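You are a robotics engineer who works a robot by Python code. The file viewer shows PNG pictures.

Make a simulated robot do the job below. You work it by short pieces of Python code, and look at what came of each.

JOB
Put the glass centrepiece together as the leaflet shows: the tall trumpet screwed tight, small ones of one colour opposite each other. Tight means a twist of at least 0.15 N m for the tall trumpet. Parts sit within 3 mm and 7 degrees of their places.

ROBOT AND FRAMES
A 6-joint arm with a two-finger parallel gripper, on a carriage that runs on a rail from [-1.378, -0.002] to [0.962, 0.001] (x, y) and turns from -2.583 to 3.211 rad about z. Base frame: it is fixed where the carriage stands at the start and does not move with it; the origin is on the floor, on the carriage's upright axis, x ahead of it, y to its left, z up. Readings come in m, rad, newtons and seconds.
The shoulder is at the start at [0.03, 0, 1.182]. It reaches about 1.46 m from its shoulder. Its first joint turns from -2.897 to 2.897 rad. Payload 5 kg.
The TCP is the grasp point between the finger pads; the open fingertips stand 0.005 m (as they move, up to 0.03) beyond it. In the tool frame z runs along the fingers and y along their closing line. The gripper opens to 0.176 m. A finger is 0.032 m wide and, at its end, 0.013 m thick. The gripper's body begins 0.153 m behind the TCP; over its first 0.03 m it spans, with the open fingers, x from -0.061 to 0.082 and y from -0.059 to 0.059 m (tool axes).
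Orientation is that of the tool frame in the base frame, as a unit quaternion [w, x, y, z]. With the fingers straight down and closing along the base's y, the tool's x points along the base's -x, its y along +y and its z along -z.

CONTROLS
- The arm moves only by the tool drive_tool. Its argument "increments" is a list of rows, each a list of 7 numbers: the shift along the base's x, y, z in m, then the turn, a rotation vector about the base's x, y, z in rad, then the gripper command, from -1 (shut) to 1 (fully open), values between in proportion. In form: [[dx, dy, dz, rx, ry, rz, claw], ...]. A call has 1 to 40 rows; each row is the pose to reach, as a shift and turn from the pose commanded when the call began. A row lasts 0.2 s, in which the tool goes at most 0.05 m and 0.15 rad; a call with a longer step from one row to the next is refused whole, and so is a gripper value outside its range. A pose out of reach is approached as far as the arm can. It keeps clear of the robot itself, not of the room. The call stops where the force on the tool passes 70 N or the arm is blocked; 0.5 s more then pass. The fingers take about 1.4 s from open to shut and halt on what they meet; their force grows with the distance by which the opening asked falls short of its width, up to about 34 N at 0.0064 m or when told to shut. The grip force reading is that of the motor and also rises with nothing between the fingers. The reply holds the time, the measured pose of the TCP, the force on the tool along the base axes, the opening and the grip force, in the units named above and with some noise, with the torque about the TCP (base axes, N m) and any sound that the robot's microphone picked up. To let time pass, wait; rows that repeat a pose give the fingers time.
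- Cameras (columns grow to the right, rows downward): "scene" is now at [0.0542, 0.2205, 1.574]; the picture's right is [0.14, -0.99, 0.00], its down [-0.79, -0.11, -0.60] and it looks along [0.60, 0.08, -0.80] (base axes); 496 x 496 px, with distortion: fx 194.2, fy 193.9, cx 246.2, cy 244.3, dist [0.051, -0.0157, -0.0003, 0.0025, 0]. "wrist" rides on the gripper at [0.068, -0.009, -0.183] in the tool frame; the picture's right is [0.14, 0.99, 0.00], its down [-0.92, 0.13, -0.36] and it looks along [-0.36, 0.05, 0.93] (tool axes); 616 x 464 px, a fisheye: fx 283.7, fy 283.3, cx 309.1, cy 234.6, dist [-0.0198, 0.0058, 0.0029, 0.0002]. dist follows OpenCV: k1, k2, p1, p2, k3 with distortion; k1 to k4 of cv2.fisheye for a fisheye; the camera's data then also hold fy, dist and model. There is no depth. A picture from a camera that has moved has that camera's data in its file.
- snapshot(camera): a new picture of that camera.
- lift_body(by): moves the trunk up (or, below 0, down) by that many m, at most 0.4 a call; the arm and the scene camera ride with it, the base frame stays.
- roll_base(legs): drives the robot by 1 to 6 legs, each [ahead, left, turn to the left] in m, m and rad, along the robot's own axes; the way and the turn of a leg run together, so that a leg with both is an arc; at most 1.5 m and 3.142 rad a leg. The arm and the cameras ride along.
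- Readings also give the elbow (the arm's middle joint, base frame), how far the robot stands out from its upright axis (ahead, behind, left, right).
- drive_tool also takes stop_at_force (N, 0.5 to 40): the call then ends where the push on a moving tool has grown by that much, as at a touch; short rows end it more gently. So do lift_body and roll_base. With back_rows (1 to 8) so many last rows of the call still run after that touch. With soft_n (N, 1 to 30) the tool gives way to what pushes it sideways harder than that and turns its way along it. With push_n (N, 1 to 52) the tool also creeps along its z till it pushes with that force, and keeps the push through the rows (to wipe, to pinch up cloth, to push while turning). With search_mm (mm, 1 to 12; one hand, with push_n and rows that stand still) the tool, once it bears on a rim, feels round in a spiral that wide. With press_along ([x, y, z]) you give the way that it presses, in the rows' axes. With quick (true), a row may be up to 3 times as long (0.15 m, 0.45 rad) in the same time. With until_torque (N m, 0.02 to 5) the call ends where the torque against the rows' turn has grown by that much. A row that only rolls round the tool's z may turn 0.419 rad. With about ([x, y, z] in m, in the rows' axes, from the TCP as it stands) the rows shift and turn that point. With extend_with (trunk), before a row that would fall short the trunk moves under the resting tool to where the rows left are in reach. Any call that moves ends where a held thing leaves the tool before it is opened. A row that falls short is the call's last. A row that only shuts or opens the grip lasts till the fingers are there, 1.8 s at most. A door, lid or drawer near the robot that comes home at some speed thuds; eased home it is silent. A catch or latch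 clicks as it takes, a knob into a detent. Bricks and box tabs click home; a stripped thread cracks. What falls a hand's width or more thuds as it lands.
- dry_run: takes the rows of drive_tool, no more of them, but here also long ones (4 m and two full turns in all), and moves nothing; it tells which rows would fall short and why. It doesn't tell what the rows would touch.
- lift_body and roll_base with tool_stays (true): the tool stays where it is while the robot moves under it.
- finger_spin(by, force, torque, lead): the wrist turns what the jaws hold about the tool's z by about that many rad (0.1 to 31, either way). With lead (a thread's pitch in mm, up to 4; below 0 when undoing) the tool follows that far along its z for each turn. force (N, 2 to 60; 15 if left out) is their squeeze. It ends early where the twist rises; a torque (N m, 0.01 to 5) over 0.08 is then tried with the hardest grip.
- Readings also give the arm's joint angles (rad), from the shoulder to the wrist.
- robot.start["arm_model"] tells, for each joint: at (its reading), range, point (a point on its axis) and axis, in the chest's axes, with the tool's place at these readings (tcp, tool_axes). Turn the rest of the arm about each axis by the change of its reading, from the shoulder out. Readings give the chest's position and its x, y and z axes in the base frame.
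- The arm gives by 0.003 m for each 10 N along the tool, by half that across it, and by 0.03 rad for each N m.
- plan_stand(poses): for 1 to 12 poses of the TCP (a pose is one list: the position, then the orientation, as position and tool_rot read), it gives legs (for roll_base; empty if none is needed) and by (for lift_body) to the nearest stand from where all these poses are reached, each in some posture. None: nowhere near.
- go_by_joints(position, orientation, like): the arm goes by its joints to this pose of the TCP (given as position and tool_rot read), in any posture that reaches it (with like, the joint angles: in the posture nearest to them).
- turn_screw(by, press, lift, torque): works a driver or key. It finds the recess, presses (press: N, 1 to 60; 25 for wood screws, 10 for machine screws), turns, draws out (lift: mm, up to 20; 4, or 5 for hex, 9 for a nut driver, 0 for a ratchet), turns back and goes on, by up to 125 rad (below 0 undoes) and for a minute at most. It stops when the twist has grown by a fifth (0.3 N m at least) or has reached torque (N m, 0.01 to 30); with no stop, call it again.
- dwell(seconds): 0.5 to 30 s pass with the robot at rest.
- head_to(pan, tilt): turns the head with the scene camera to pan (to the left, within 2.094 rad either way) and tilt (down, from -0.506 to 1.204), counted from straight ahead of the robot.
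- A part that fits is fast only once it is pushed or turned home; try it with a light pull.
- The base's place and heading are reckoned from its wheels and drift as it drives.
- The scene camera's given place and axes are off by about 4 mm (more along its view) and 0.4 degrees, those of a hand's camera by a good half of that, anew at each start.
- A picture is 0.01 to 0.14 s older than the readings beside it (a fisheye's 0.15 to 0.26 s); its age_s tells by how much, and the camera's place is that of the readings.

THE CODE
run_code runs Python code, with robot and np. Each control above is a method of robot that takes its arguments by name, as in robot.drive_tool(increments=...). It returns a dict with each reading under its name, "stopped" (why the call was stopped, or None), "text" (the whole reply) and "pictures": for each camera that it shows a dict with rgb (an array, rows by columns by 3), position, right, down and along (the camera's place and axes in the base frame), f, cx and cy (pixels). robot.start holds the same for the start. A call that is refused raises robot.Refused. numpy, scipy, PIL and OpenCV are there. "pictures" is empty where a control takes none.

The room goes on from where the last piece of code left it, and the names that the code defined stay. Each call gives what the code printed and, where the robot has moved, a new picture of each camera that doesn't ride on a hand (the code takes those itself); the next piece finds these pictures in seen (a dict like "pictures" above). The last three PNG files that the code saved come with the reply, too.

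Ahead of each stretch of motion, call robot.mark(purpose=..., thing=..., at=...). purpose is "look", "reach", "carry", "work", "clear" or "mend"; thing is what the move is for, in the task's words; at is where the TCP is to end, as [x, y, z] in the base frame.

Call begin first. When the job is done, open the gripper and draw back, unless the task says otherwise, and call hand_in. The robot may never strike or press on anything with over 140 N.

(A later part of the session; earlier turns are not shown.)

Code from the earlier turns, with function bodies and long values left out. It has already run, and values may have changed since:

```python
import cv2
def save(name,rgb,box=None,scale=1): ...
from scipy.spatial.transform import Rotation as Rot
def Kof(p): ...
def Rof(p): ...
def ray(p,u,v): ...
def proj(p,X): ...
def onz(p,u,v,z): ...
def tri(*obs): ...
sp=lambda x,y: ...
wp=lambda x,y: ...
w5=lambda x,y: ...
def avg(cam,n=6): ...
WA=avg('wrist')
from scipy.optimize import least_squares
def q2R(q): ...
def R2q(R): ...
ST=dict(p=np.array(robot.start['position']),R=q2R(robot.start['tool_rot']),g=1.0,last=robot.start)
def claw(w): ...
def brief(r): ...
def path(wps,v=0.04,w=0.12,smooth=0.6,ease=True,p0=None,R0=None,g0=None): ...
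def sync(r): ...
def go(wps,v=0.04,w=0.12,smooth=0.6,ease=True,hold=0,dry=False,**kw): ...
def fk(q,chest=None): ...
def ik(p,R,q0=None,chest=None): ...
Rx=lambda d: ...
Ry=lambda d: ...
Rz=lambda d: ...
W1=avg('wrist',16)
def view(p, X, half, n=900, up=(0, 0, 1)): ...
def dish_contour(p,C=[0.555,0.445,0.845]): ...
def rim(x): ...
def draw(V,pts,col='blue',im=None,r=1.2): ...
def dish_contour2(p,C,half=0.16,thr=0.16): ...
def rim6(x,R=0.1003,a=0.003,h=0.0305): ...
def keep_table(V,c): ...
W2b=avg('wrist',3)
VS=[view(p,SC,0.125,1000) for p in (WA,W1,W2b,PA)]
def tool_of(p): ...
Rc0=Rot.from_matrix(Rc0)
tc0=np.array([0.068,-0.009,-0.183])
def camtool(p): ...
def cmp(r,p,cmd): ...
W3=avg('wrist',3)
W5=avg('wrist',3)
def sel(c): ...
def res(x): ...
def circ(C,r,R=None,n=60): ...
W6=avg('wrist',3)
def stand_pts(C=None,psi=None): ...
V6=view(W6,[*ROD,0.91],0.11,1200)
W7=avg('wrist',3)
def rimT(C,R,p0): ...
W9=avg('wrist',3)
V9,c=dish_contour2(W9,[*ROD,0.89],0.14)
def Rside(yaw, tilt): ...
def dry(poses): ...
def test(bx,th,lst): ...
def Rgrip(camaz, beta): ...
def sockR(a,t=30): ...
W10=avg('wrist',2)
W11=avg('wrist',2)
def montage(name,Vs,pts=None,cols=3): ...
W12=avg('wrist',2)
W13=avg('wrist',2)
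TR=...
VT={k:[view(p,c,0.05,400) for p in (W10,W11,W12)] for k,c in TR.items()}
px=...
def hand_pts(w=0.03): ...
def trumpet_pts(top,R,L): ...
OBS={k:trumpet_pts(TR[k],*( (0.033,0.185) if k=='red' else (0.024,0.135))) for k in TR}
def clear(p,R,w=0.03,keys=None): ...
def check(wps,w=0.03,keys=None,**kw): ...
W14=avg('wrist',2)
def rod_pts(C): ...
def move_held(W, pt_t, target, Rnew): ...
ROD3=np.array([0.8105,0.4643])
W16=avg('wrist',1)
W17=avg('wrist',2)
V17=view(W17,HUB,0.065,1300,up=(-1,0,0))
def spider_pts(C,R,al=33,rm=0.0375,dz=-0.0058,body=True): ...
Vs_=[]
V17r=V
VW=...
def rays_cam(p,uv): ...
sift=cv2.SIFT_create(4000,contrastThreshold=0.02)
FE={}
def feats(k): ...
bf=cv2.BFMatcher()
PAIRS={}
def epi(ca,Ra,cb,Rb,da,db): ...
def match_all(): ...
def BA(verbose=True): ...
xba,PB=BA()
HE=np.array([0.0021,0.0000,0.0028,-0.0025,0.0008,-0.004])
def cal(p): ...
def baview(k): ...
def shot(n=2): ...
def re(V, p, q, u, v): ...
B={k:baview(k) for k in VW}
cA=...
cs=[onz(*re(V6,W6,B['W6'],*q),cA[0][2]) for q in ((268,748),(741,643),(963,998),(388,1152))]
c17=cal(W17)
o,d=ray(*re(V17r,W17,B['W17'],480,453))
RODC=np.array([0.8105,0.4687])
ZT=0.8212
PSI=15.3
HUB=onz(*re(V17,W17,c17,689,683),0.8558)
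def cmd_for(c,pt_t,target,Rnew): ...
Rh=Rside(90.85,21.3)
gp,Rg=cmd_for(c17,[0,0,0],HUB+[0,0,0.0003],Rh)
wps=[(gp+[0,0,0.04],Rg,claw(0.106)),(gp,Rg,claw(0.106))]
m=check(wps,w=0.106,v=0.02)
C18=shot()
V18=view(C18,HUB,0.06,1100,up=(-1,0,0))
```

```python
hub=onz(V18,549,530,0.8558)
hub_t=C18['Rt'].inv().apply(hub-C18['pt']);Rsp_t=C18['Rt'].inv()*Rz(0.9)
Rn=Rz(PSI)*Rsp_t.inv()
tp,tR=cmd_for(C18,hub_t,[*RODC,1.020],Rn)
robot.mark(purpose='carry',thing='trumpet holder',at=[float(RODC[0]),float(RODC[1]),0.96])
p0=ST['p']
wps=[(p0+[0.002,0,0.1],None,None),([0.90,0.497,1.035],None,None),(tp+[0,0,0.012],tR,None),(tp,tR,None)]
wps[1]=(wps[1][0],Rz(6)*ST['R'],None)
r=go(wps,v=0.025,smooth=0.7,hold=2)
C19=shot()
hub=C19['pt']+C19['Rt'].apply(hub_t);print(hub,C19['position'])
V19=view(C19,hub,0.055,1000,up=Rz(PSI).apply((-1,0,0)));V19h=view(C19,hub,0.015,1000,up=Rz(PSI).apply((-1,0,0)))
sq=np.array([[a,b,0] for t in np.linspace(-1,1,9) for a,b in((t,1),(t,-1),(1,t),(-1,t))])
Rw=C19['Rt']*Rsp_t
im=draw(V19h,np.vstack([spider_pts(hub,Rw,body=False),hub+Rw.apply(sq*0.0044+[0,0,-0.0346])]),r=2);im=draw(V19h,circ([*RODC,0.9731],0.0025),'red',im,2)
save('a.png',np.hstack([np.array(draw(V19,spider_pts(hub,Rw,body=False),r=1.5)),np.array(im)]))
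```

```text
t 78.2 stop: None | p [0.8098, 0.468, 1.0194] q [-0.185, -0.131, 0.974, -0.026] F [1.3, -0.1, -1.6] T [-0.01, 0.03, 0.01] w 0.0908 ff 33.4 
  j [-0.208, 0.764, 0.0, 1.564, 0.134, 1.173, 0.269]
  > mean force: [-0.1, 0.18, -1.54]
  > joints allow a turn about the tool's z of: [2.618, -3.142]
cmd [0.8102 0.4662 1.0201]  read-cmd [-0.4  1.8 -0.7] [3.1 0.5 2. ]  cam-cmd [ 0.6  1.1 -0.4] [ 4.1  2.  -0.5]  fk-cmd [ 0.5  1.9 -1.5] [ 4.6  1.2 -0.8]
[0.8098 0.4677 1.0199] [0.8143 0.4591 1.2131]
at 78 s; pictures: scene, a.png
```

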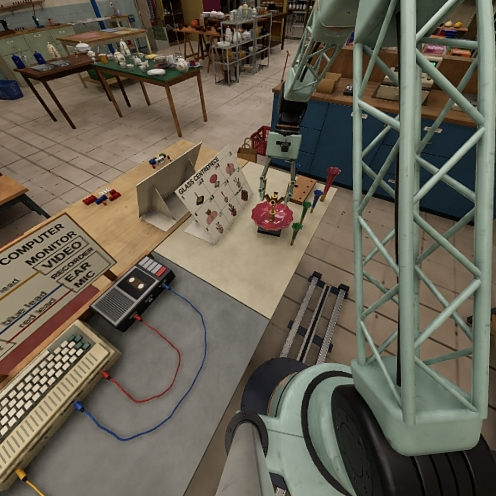

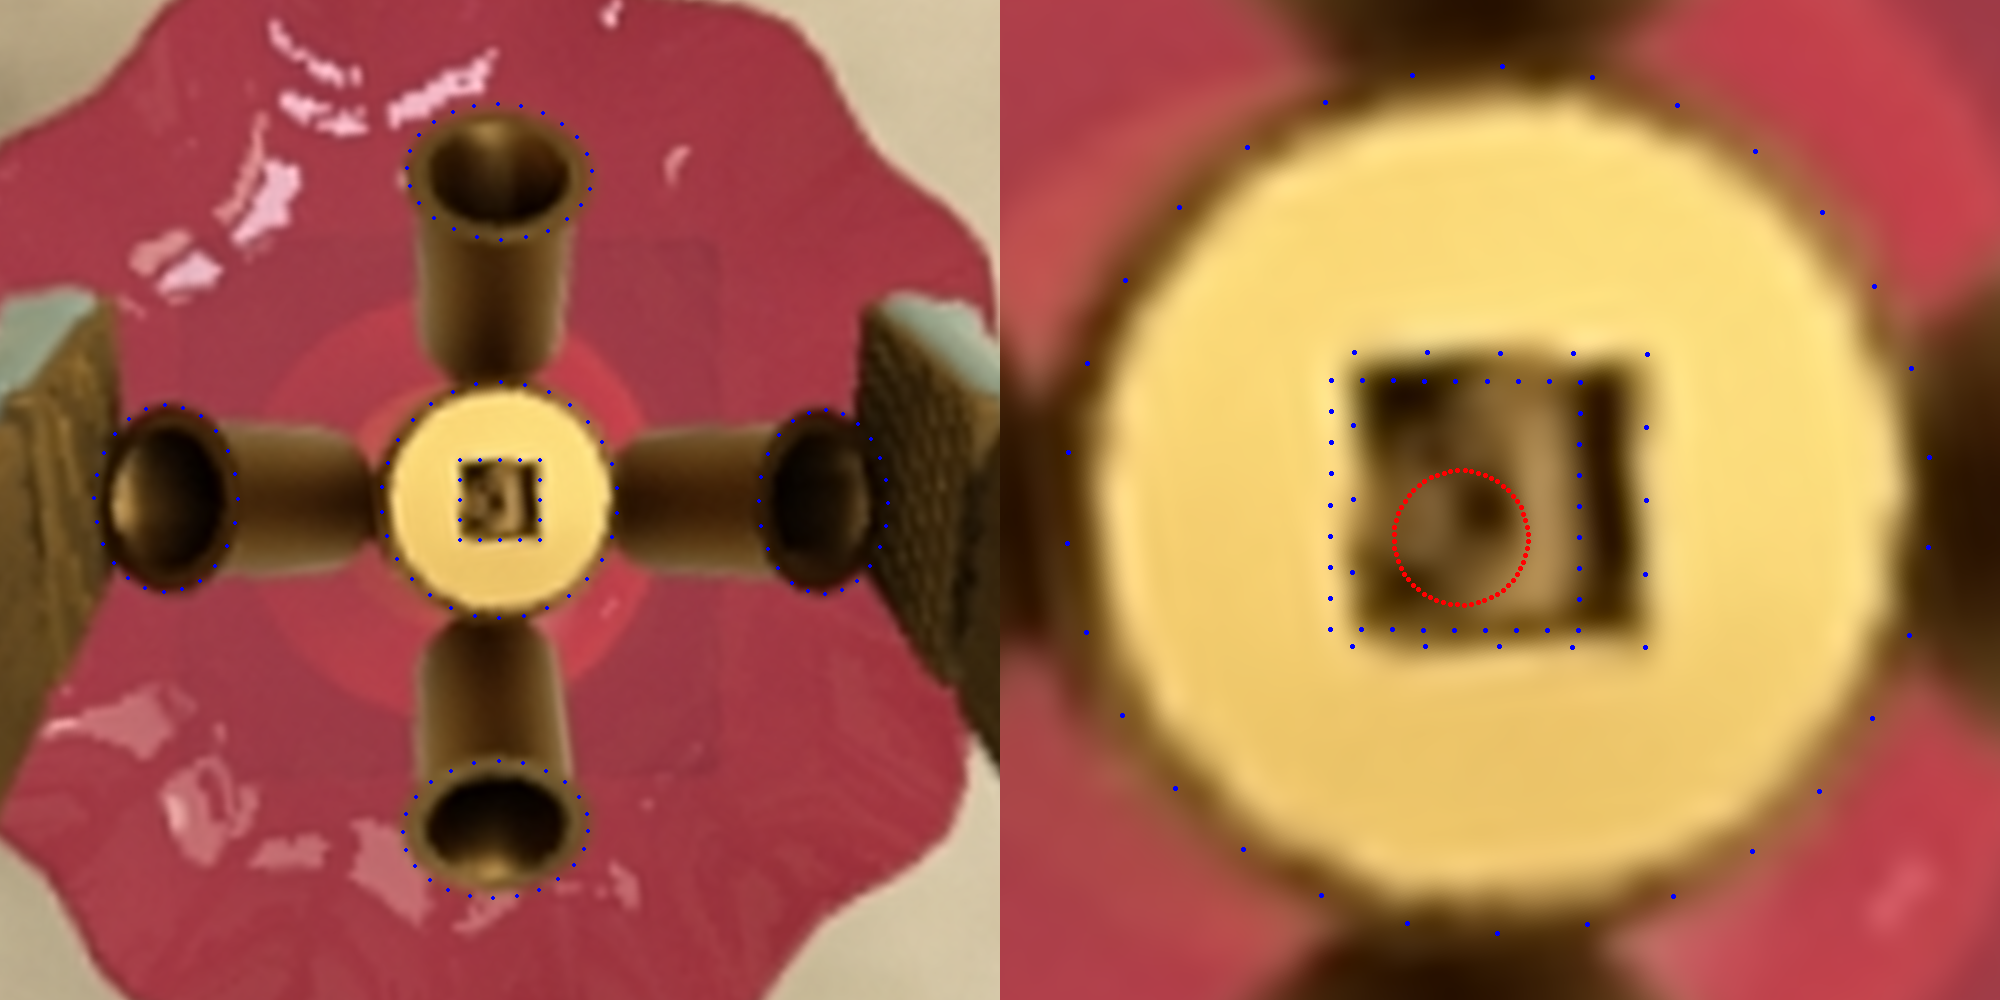

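```python
def stand2(C,psi=None):
    psi=PSI if psi is None else psi
    sqq=np.array([[a,b,0] for t in np.linspace(-1,1,25) for a,b in((t,1),(t,-1),(1,t),(-1,t))])
    return np.vstack([circ([*C[:2],0.8685],0.025),circ([*C[:2],0.842],0.045),Rz(psi).apply(sqq*0.057)+[*C[:2],0.8387]])
C19=cal(avg('wrist',10))
V=view(C19,[*RODC,0.84],0.075,1200,up=Rz(PSI).apply((-1,0,0)));V19s=V
im=V['rgb'];e=dict(V);ch=im[...,0]-im[...,2]*0.5
e['rgb']=np.repeat(np.clip((ch-112)*4,0,255)[...,None],3,2)
draw(e,stand2(RODC),'red',r=1.5).save('a.png')
V=view(C19,hub,0.007,800,up=Rz(PSI).apply((-1,0,0)));V['rgb']=np.clip(V['rgb']*1.5,0,255)
im=draw(V,hub+Rw.apply(sq*0.0044+[0,0,-0.0346]),r=2);draw(V,circ([*RODC,0.9731],0.003),'red',im,2).save('b.png')
```

```text
at 78 s; pictures: a.png, b.png
```

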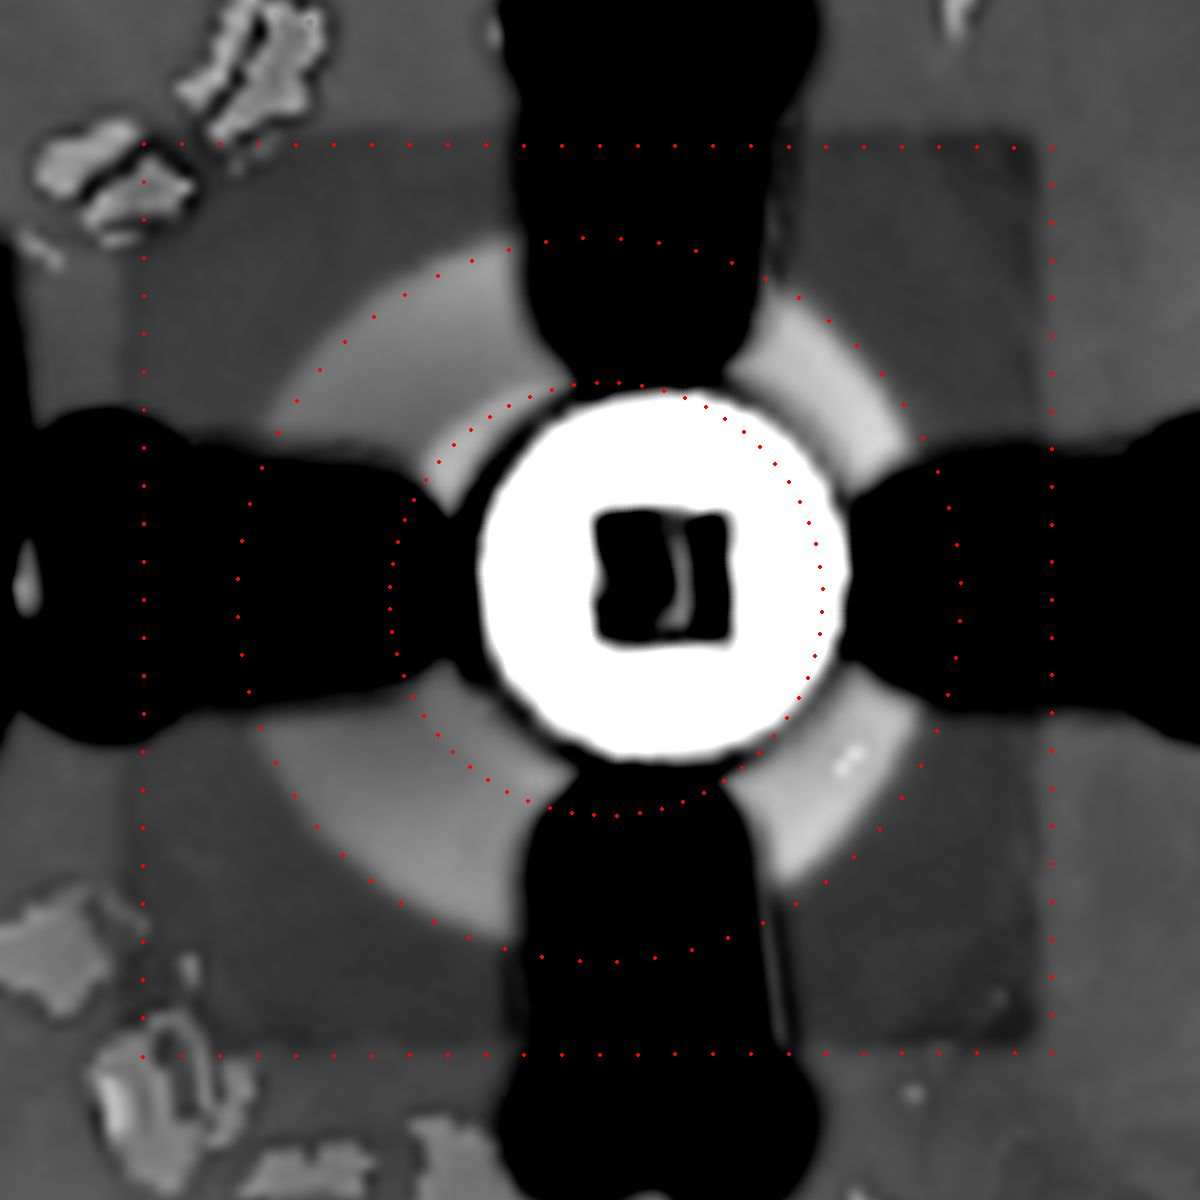

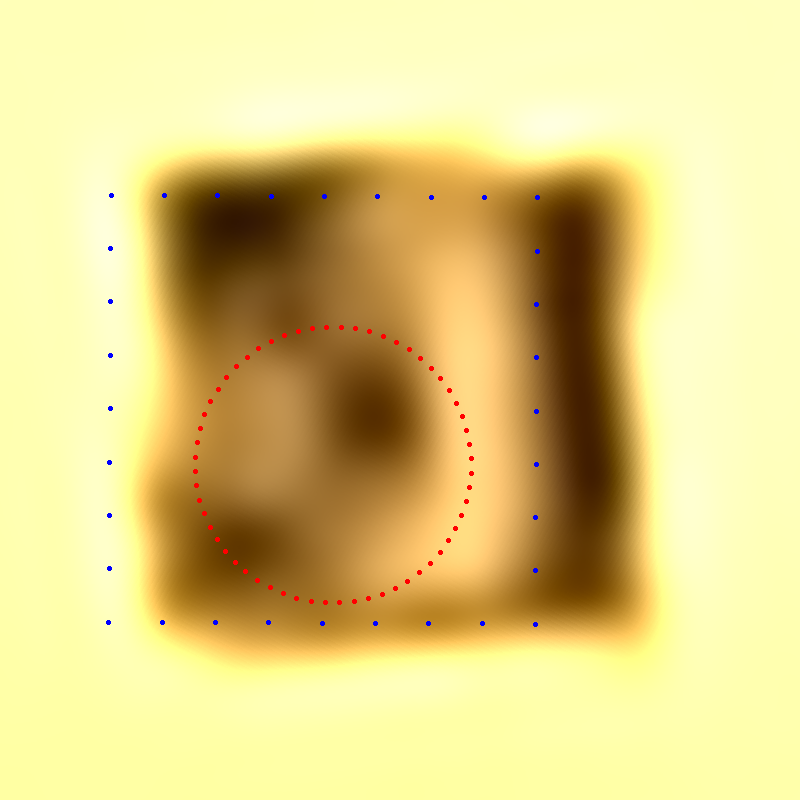

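```python
rod19=onz(V19s,581,589,0.8387);rod19b=onz(V,255,417,0.9731);print(rod19,rod19b,hub)
rodn=(rod19[:2]*0.4+rod19b[:2]*0.6)
d=np.r_[rodn-(hub+Rw.apply([0,0,-0.0346]))[:2],0];print(d)
p1=ST['p']+d
r=go([(p1+[0,0,-0.004],None,None),(p1+[0,0,-0.064],None,None)],v=0.003,smooth=0.3,hold=2,stop_at_force=3.5)
def look_spider():
    global C20,hub,Rw,V20,V20h
    C20=shot(4);hub=C20['pt']+C20['Rt'].apply(hub_t);Rw=C20['Rt']*Rsp_t;print(hub)
    V20=view(C20,hub,0.055,1000,up=Rz(PSI).apply((-1,0,0)));V20h=view(C20,hub,0.012,1000,up=Rz(PSI).apply((-1,0,0)))
    im=draw(V20h,np.vstack([spider_pts(hub,Rw,body=False),hub+Rw.apply(sq*0.0044+[0,0,-0.0346])]),r=2);im=draw(V20h,circ([*rodn,0.9731],0.0025),'red',im,2)
    save('a.png',np.hstack([np.array(draw(V20,np.vstack([spider_pts(hub,Rw,body=False),stand2(rodn)]),r=1.5)),np.array(im)]))
look_spider()
```

```text
[0.8098 0.4661 0.8387] [0.8099 0.4668 0.9731] [0.8098 0.4677 1.0199]
[ 0.0002 -0.0012  0.    ]
t 83.4 stop: stopped in row 23: the force on the tool changed by as much as was asked; the commanded pose now lies on the row's line, as far along as the tool got | p [0.8103, 0.4677, 0.9612] q [-0.185, -0.13, 0.974, -0.024] F [-0.4, 0.1, 0.4] T [0.01, -0.02, 0.0] w 0.0908 ff 33.5 
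  j [-0.208, 0.822, 0.0, 1.588, 0.138, 1.091, 0.257]
  > joints allow a turn about the tool's z of: [2.618, -3.142]
  > stopped in row 23: the force on the tool changed by as much as was asked; the commanded pose now lies on the row's line, as far along as the tool got
cmd [0.8103 0.4677 0.9612]  read-cmd [0. 0. 0.] [0. 0. 0.]  cam-cmd [-0.  -1.4 -0.1] [-2.2 -0.3  1.2]  fk-cmd [ 0.4 -0.  -0.9] [-2.4 -0.9  0.4]
[0.8092 0.4666 0.9612]
at 83 s; pictures: scene, a.png
```

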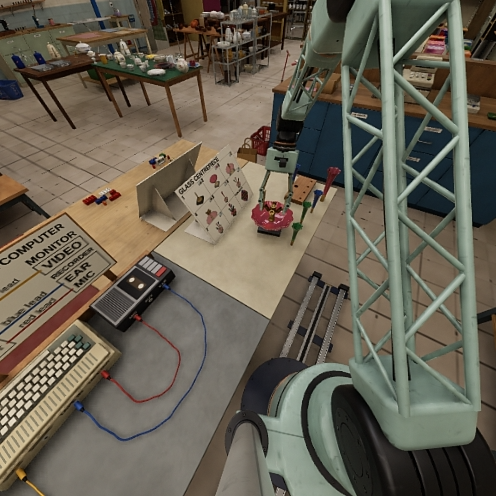

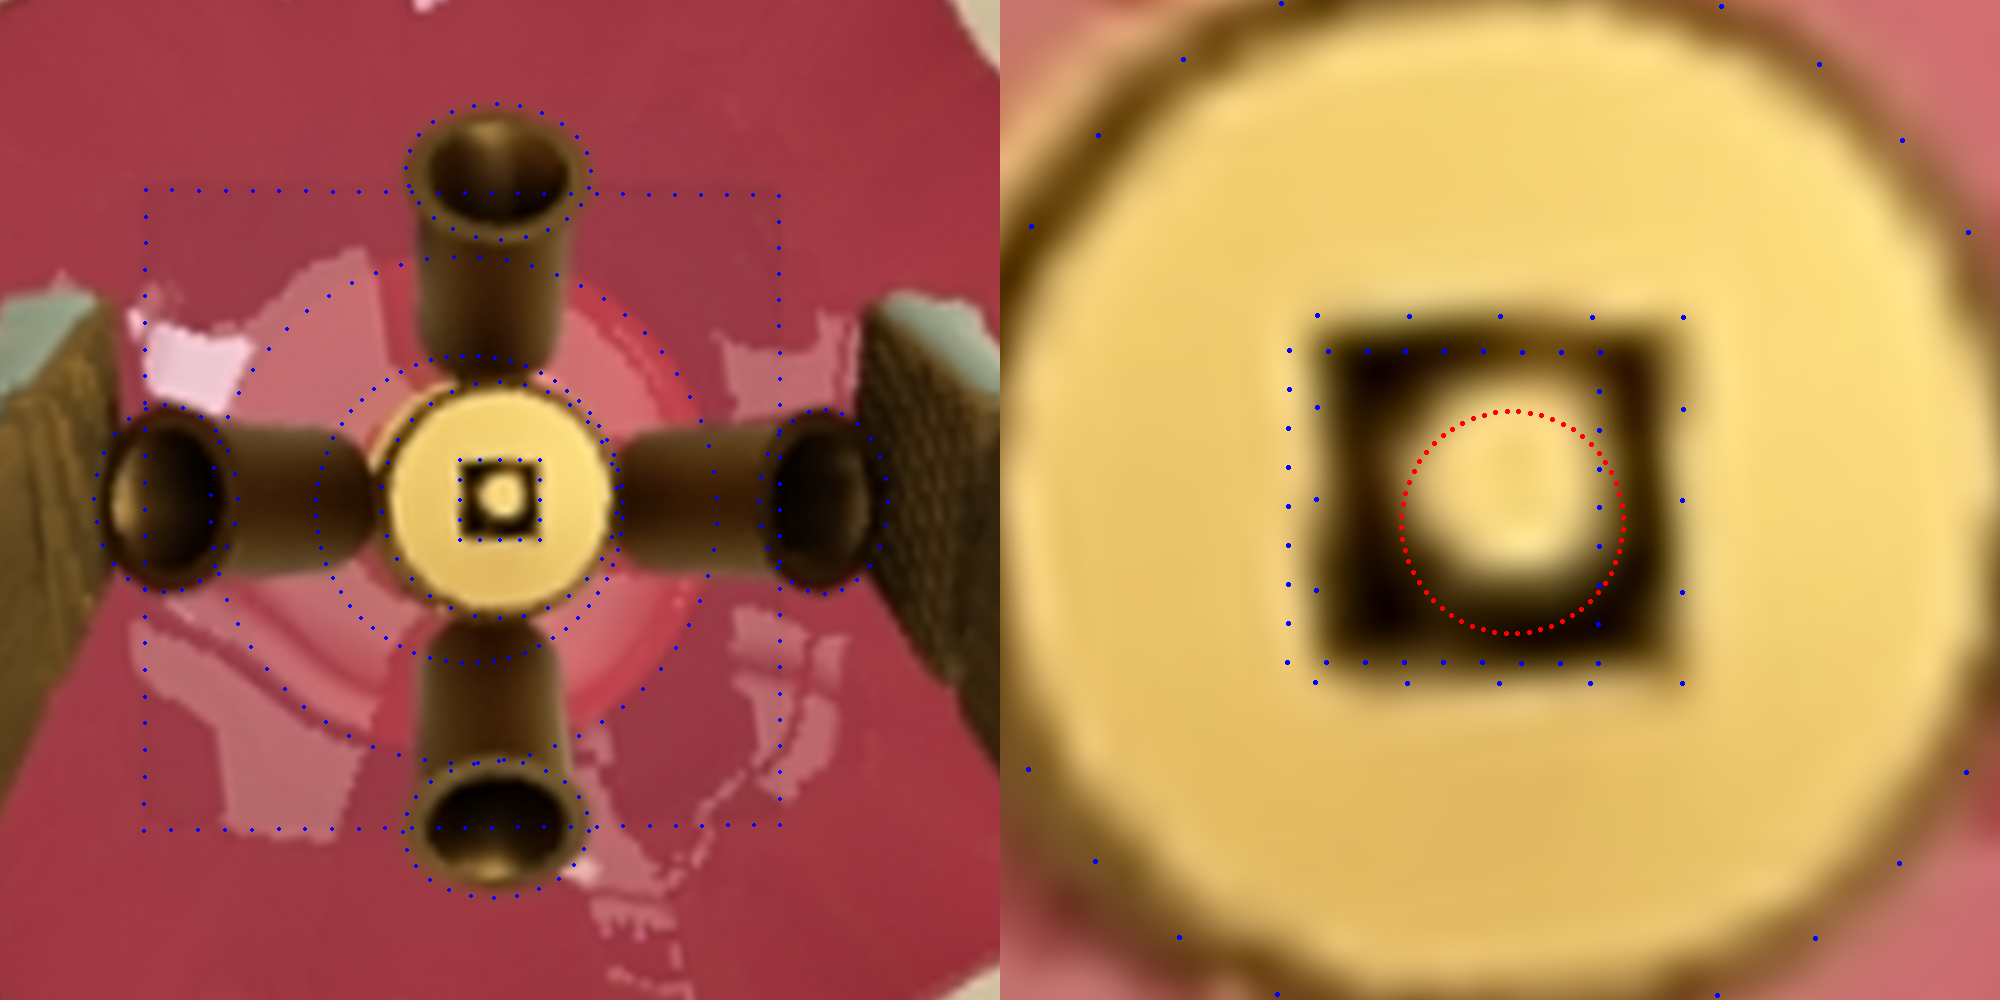

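```python
for k in TR:
    X,e=tri(*[re(V,VW[n][0],B[n],*p) for V,p,n in zip(VT[k],px[k],('W10','W11','W12')) if p]);print(k,X,e);TR[k]=X
def ortho(p,C,half,n=500):
    g=np.linspace(-half,half,n);X,Y=np.meshgrid(g,-g)
    uv=proj(p,np.stack([X.ravel()+C[0],Y.ravel()+C[1],0*X.ravel()+C[2]],1)).reshape(n,n,2).astype(np.float32)
    return np.clip(cv2.remap(np.asarray(p['rgb'],np.float32),uv[...,0],uv[...,1],cv2.INTER_LANCZOS4),0,255)
save('a.png',np.hstack([ortho(B[n],TR['red'],0.05) for n in('W10','W11','W12','W13')]))
save('b.png',np.vstack([np.hstack([ortho(B[n],TR[k],0.04,400) for n in('W1','W10','W11','W17','W9')]) for k in('g1','g2','b1','b2')]))
Vr=[view(B[n],TR['red']-[0,0,0.095],0.11,900) for n in('W10','W11')]
montage('c.png',Vr,np.vstack([circ([*TR['red'][:2],ZT],0.009,n=20),circ(TR['red'],0.032)]))
```

```text
g1 [0.7564 0.3281 0.9541] [0.0001, 0.0001]
g2 [0.9093 0.341  0.9549] [0.0005, 0.0004, 0.0003]
b1 [1.0176 0.3244 0.9543] [0.0005, 0.0004, 0.0009]
red [1.1422 0.306  1.0097] [0.0001, 0.0001, 0.0001]
b2 [1.1815 0.506  0.9556] [0.0005, 0.0004, 0.0002]
at 83 s; pictures: a.png, b.png, c.png
```

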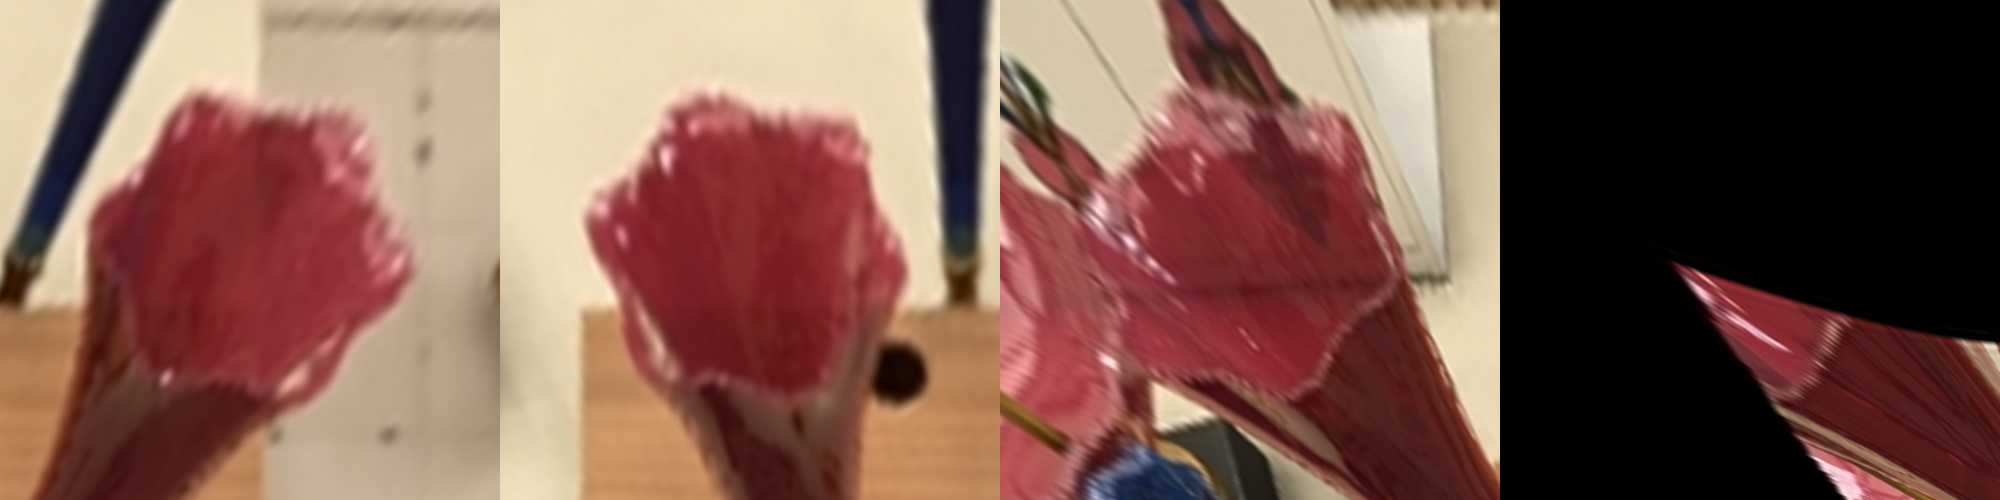

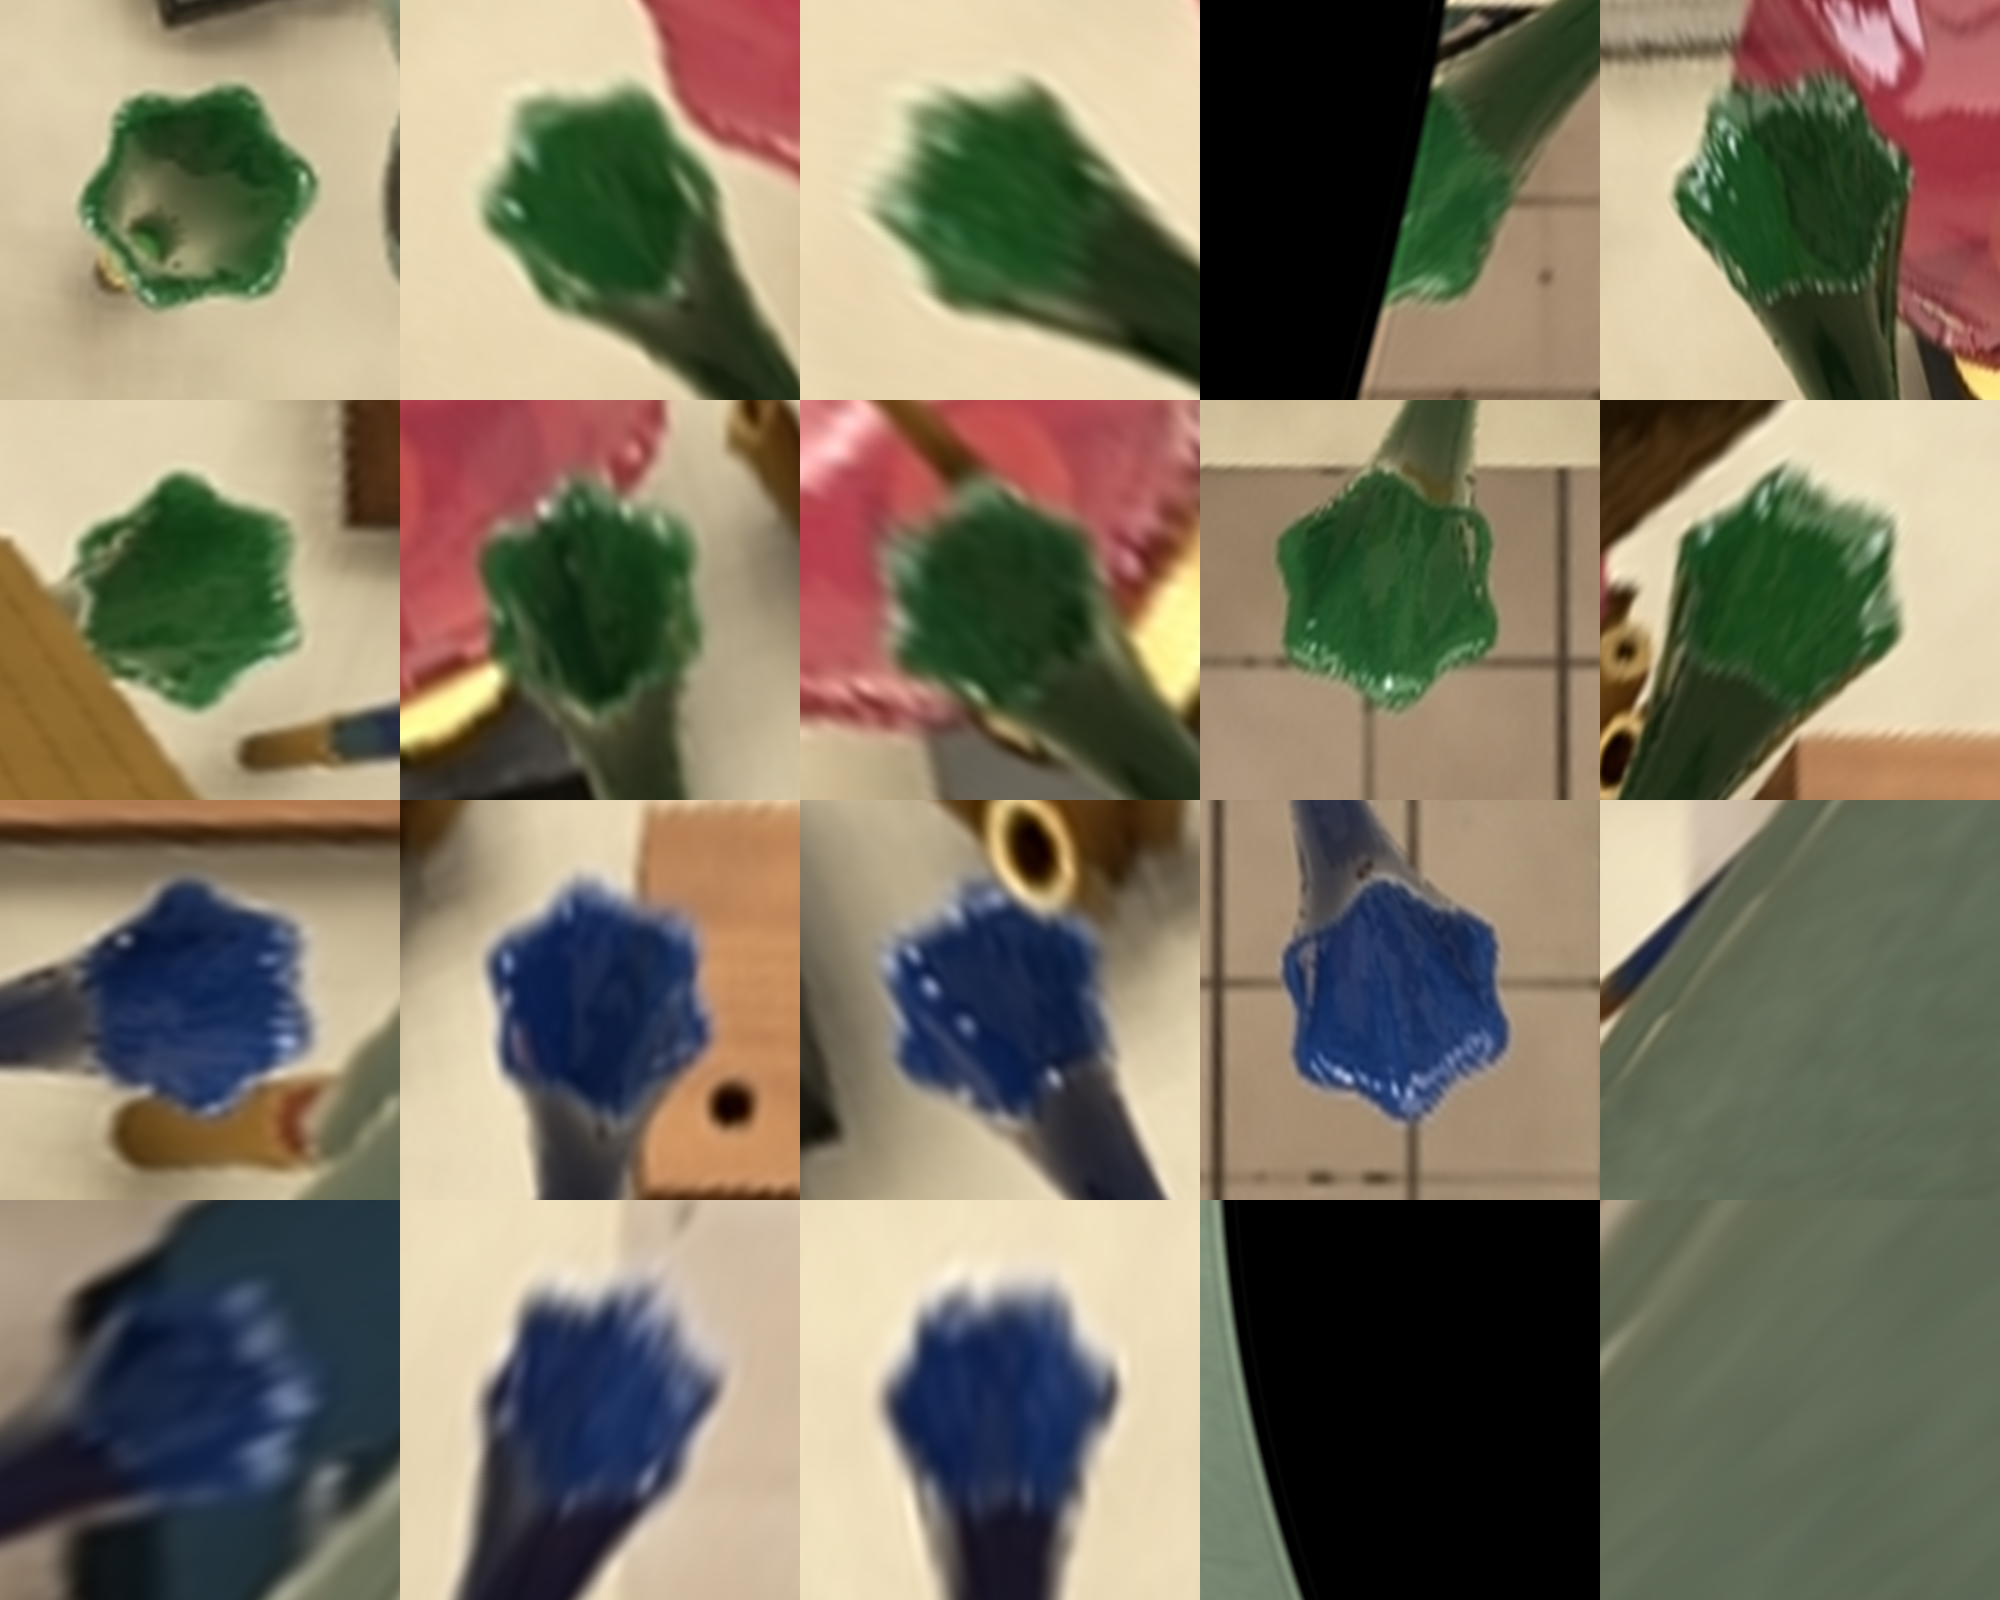

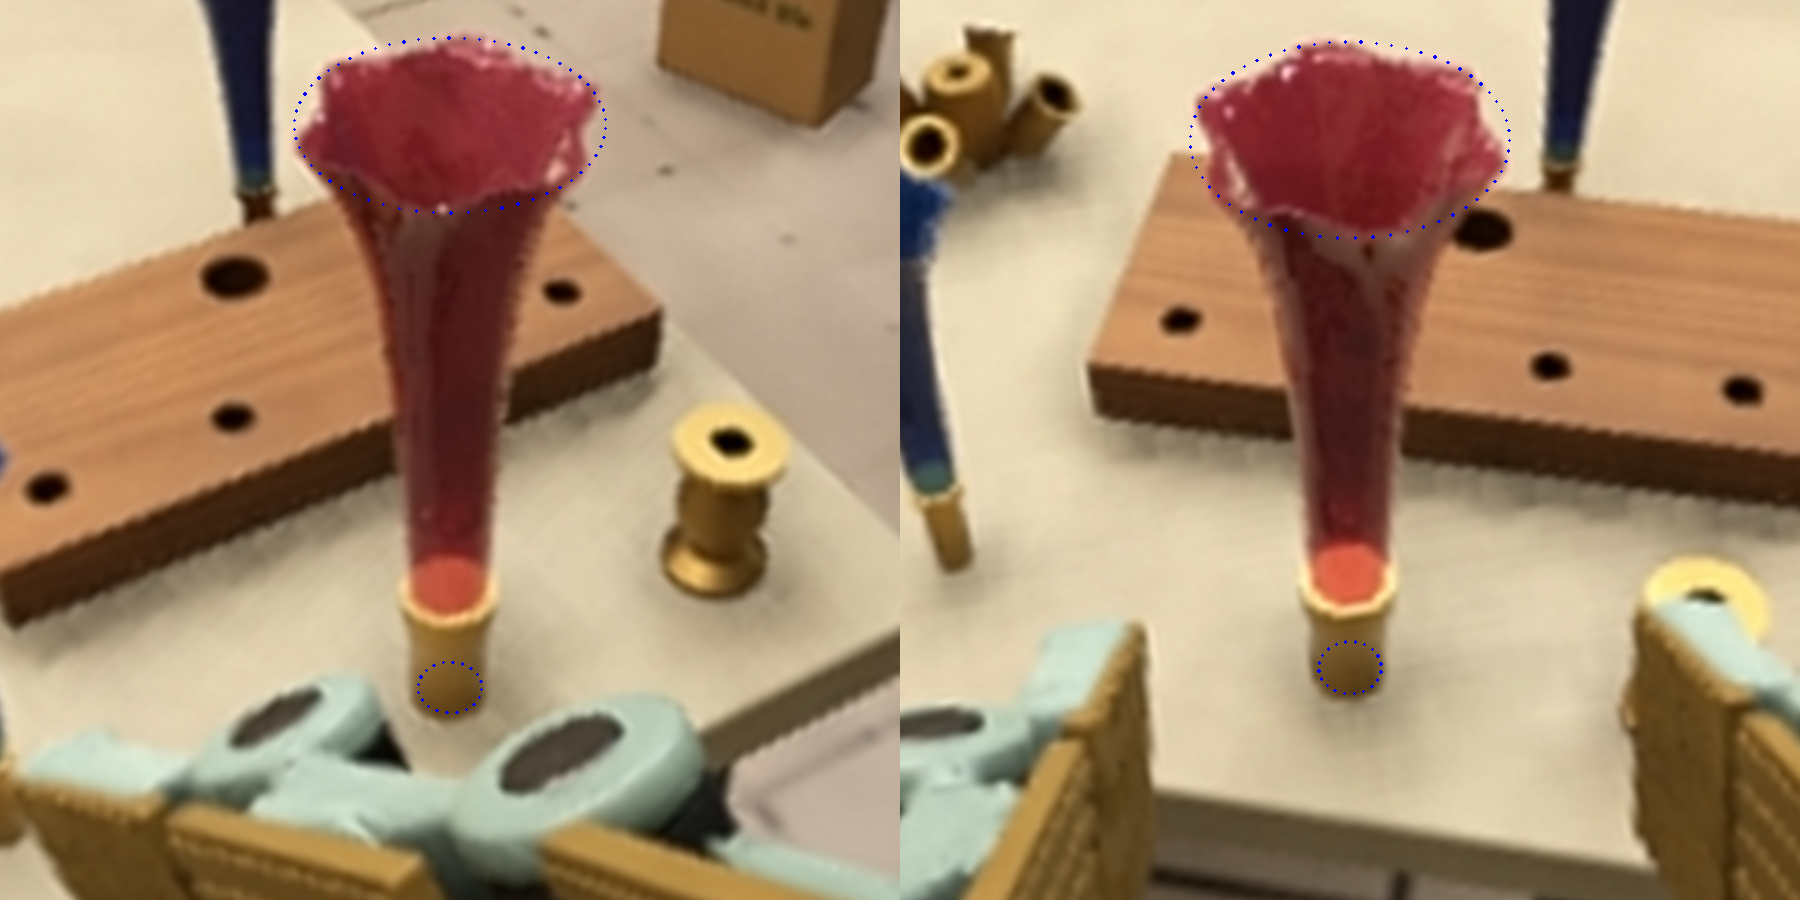

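```python
for k in TR: OBS[k]=trumpet_pts(TR[k],*((0.033,0.188) if k=='red' else (0.024,0.134)))
RODC=np.array([0.8097,0.4675]);ZH=0.9605
OBS['spider']=spider_pts([*RODC,ZH],Rz(PSI),body=False)
robot.mark(purpose='clear',thing='trumpet holder',at=[float(ST['p'][0]),float(ST['p'][1]),1.04])
r=go([(ST['p']+[0,0,-0.0003],None,claw(0.108))])
Rr=Rgrip(230,0)
wps=[(ST['p']+[0,0,0.085],None,None),([1.04,0.36,1.10],Rgrip(222,4),claw(0.09)),(TR['red']+[0,0,0.062],Rr,claw(0.086))]
m=check(wps,w=0.108,v=0.035);assert min(m.values())>0.005
robot.mark(purpose='reach',thing='tall trumpet',at=[float(x) for x in TR['red']])
r=go(wps,v=0.035,hold=2)
C21=shot()
def mouth(C,R,r0,a,p0,n=72):
    t=np.linspace(0,2*np.pi,n,endpoint=False);rr=r0+a*np.cos(6*(t-np.radians(p0)));p=np.stack([rr*np.cos(t),rr*np.sin(t),0*t],1)
    return np.array(C)+(p if R is None else R.apply(p))
V21=view(C21,TR['red']-[0,0,0.04],0.06,1100,up=Rz(50).apply([1,0,0]))
draw(V21,np.vstack([mouth(TR['red'],None,0.030,0.0024,-10),circ([*TR['red'][:2],ZT],0.0098,n=24)]),r=1.5).save('a.png');save('b.png',C21['rgb'],None,2)
```

```text
t 83.9 stop: None | p [0.8102, 0.4677, 0.9612] q [-0.185, -0.13, 0.974, -0.024] F [0.2, 0.4, -0.5] T [-0.05, 0.01, 0.0] w 0.1075 ff 0.2 
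  j [-0.208, 0.822, 0.0, 1.588, 0.138, 1.091, 0.257]
  > joints allow a turn about the tool's z of: [2.618, -3.142]
16 {'g1': 0.06, 'g2': 0.048, 'b1': 0.096, 'red': 0.041, 'b2': 0.168, 'dish': 0.052, 'rod': 0.048, 'leaflet': 0.158, 'spider': 0.008} every row is in reach
t 87.8 stop: None | p [1.144, 0.3049, 1.0721] q [0.0, -0.422, 0.907, -0.003] F [0.7, 0.3, -0.2] T [0.0, 0.0, 0.0] w 0.0877 ff 0.0 
  j [0.087, 0.855, 0.0, 1.176, -0.007, 1.108, -0.555]
  > mean force: [0.37, -0.08, -0.16]
  > joints allow a turn about the tool's z of: [3.491, -2.443]
cmd [1.1422 0.306  1.0717]  read-cmd [ 1.8 -1.1  0.4] [-5.4 -2.5 -1.7]  cam-cmd [ 1.7 -0.1  1.7] [-6.5 -4.  -2.7]  fk-cmd [ 1.   0.5 -0.1] [-5.1 -4.5 -1.1]
at 88 s; pictures: scene, a.png, b.png
```

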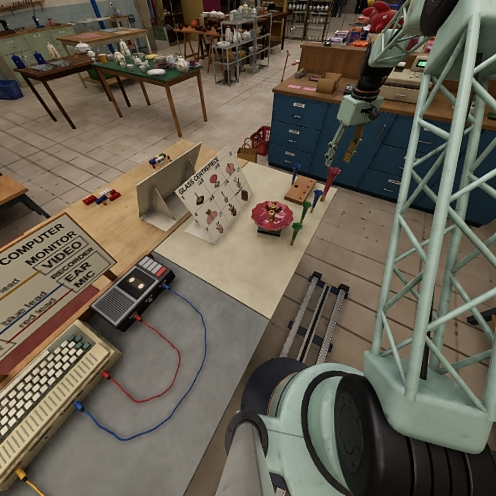

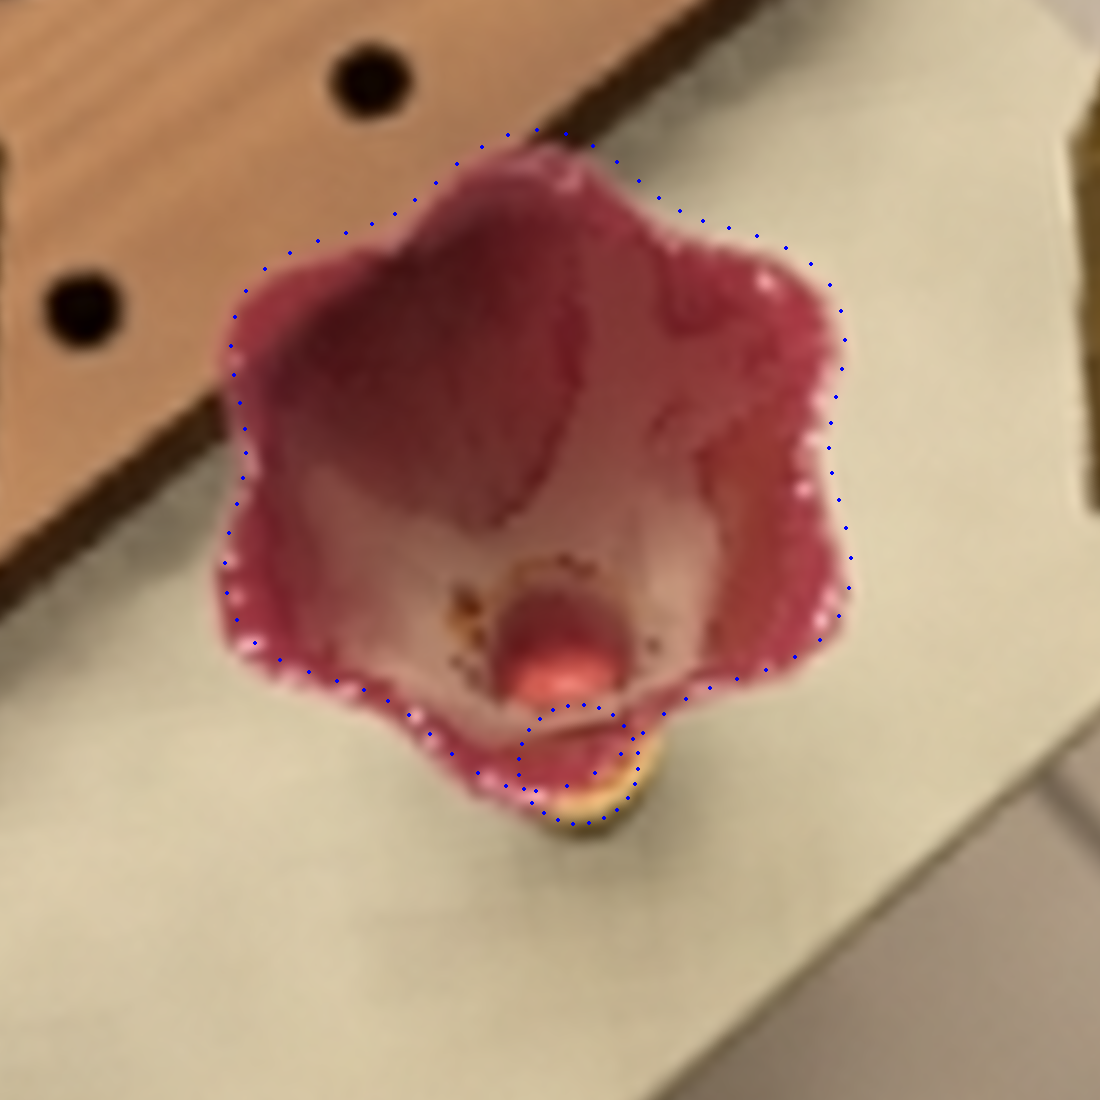

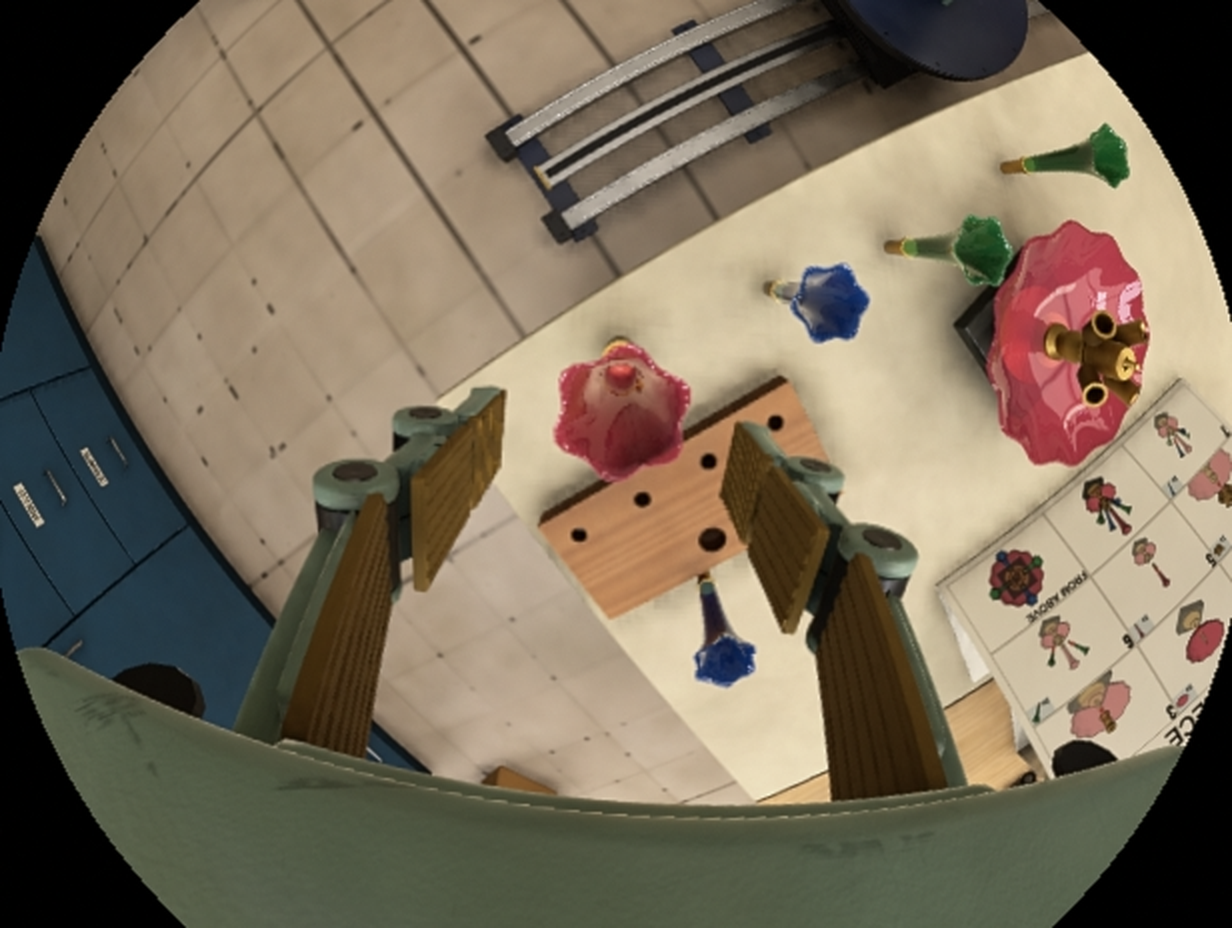

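```python
from scipy.optimize import minimize
from scipy.ndimage import map_coordinates, gaussian_filter
def samp(im,uv): return np.stack([map_coordinates(im[...,k],[uv[:,1],uv[:,0]],order=1,mode='nearest') for k in range(im.shape[2])],1)
def fit_mouth(c,C0,p0,r0,a,R=None,free_r=False):
    R=R or Rot.identity()
    V=view(c,C0,r0*1.7,500,up=c['down']);im=V['rgb'];chroma=im/(im.sum(2,keepdims=True)+30)*300
    im=np.concatenate([im*0.5,chroma],2);x=np.zeros(4)
    for sg,dl in((5,0.0014),(1.5,0.0007)):
        g=gaussian_filter(im,(sg,sg,0))
        def cost(x):
            C=np.array(C0)+R.apply([x[0]*1e-3,x[1]*1e-3,0]);rr=r0+(x[3]*1e-3 if free_r else 0)
            A=samp(g,proj(V,mouth(C,R,rr+dl,a,p0+x[2],120)));Bq=samp(g,proj(V,mouth(C,R,rr-dl,a,p0+x[2],120)))
            return -np.sqrt(np.linalg.norm(A-Bq,axis=1)).mean()+1e-4*x[3]**2
        x=minimize(cost,x,method='Nelder-Mead',options=dict(initial_simplex=x+np.vstack([np.zeros(4),np.diag([1,1,3,.5])]),xatol=0.02,fatol=1e-4)).x
    return np.array(C0)+R.apply([x[0]*1e-3,x[1]*1e-3,0]),p0+x[2],r0+x[3]*1e-3
M,p0,rr=fit_mouth(C21,TR['red'],-10,0.030,0.0024,free_r=True);print(M,p0,rr)
PH=dict(g1=6,g2=35,b1=36.5,b2=5)
for k in PH: print(k,TR[k],fit_mouth(C21,TR[k],PH[k],0.022,0.0018,free_r=True))
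Rr=Rgrip(240+p0,0)
gp,Rg=cmd_for(C21,[0,0,0],M+[0,0,0.001],Rr)
r=go([(gp+[0,0,0.03],Rg,None),(gp,Rg,claw(0.078))],v=0.018,hold=2)
C22=shot()
M2,p2,rr2=fit_mouth(C22,M,p0,0.030,0.0024,free_r=True);print(M2,p2,rr2,'in tool',C22['Rt'].inv().apply(M2-C22['pt']),C22['Rt'].apply([0,0,1]))
V22=view(C22,M2-[0,0,0.04],0.06,1000,up=Rz(50).apply([1,0,0]))
draw(V22,np.vstack([mouth(M2,None,rr2,0.0024,p2),circ([*M2[:2],ZT],0.0098,n=24),circ([*M2[:2],ZT+0.032],0.0122,n=24),C22['pt']+C22['Rt'].apply([[x,s*r['width']/2,0.027] for x in(-.016,0,.016) for s in(1,-1)])]),r=1.5).save('a.png')
```

```text
[1.1403 0.3053 1.0097] -8.699606962306651 0.029567112712394813
g1 [0.7564 0.3281 0.9541] (array([0.7558, 0.3266, 0.9541]), np.float64(6.92118697762428), np.float64(0.02162953377477479))
g2 [0.9093 0.341  0.9549] (array([0.9068, 0.3418, 0.9549]), np.float64(33.86444372147818), np.float64(0.021716063266255803))
b1 [1.0176 0.3244 0.9543] (array([1.0165, 0.3232, 0.9543]), np.float64(38.19154859994778), np.float64(0.021323094888147424))
b2 [1.1815 0.506  0.9556] (array([1.18  , 0.5045, 0.9556]), np.float64(3.9050759479320263), np.float64(0.02126803672278526))
t 89.4 stop: None | p [1.1394, 0.3043, 1.0091] q [0.002, -0.435, 0.901, 0.003] F [-0.5, 0.3, 0.1] T [-0.01, 0.0, 0.0] w 0.0787 ff 0.1 
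  j [0.093, 0.894, 0.0, 1.236, 0.007, 1.009, -0.597]
  > mean force: [0.13, 0.17, -0.22]
  > joints allow a turn about the tool's z of: [3.491, -2.269]
cmd [1.1386 0.3054 1.009 ]  read-cmd [ 0.8 -1.1  0.1] [ 0.7 -5.2  1.5]  cam-cmd [ 2.9 -0.2 -1.2] [-1.1 -5.8  3.3]  fk-cmd [ 1.3 -1.8 -0.8] [ 0.1 -4.9  2.5]
[1.1421 0.3049 1.0097] -8.041166369406833 0.029055394329732653 in tool [-0.0002 -0.0006 -0.0018] [ 0.0016  0.0053 -1.    ]
at 89 s; pictures: scene, a.png
```

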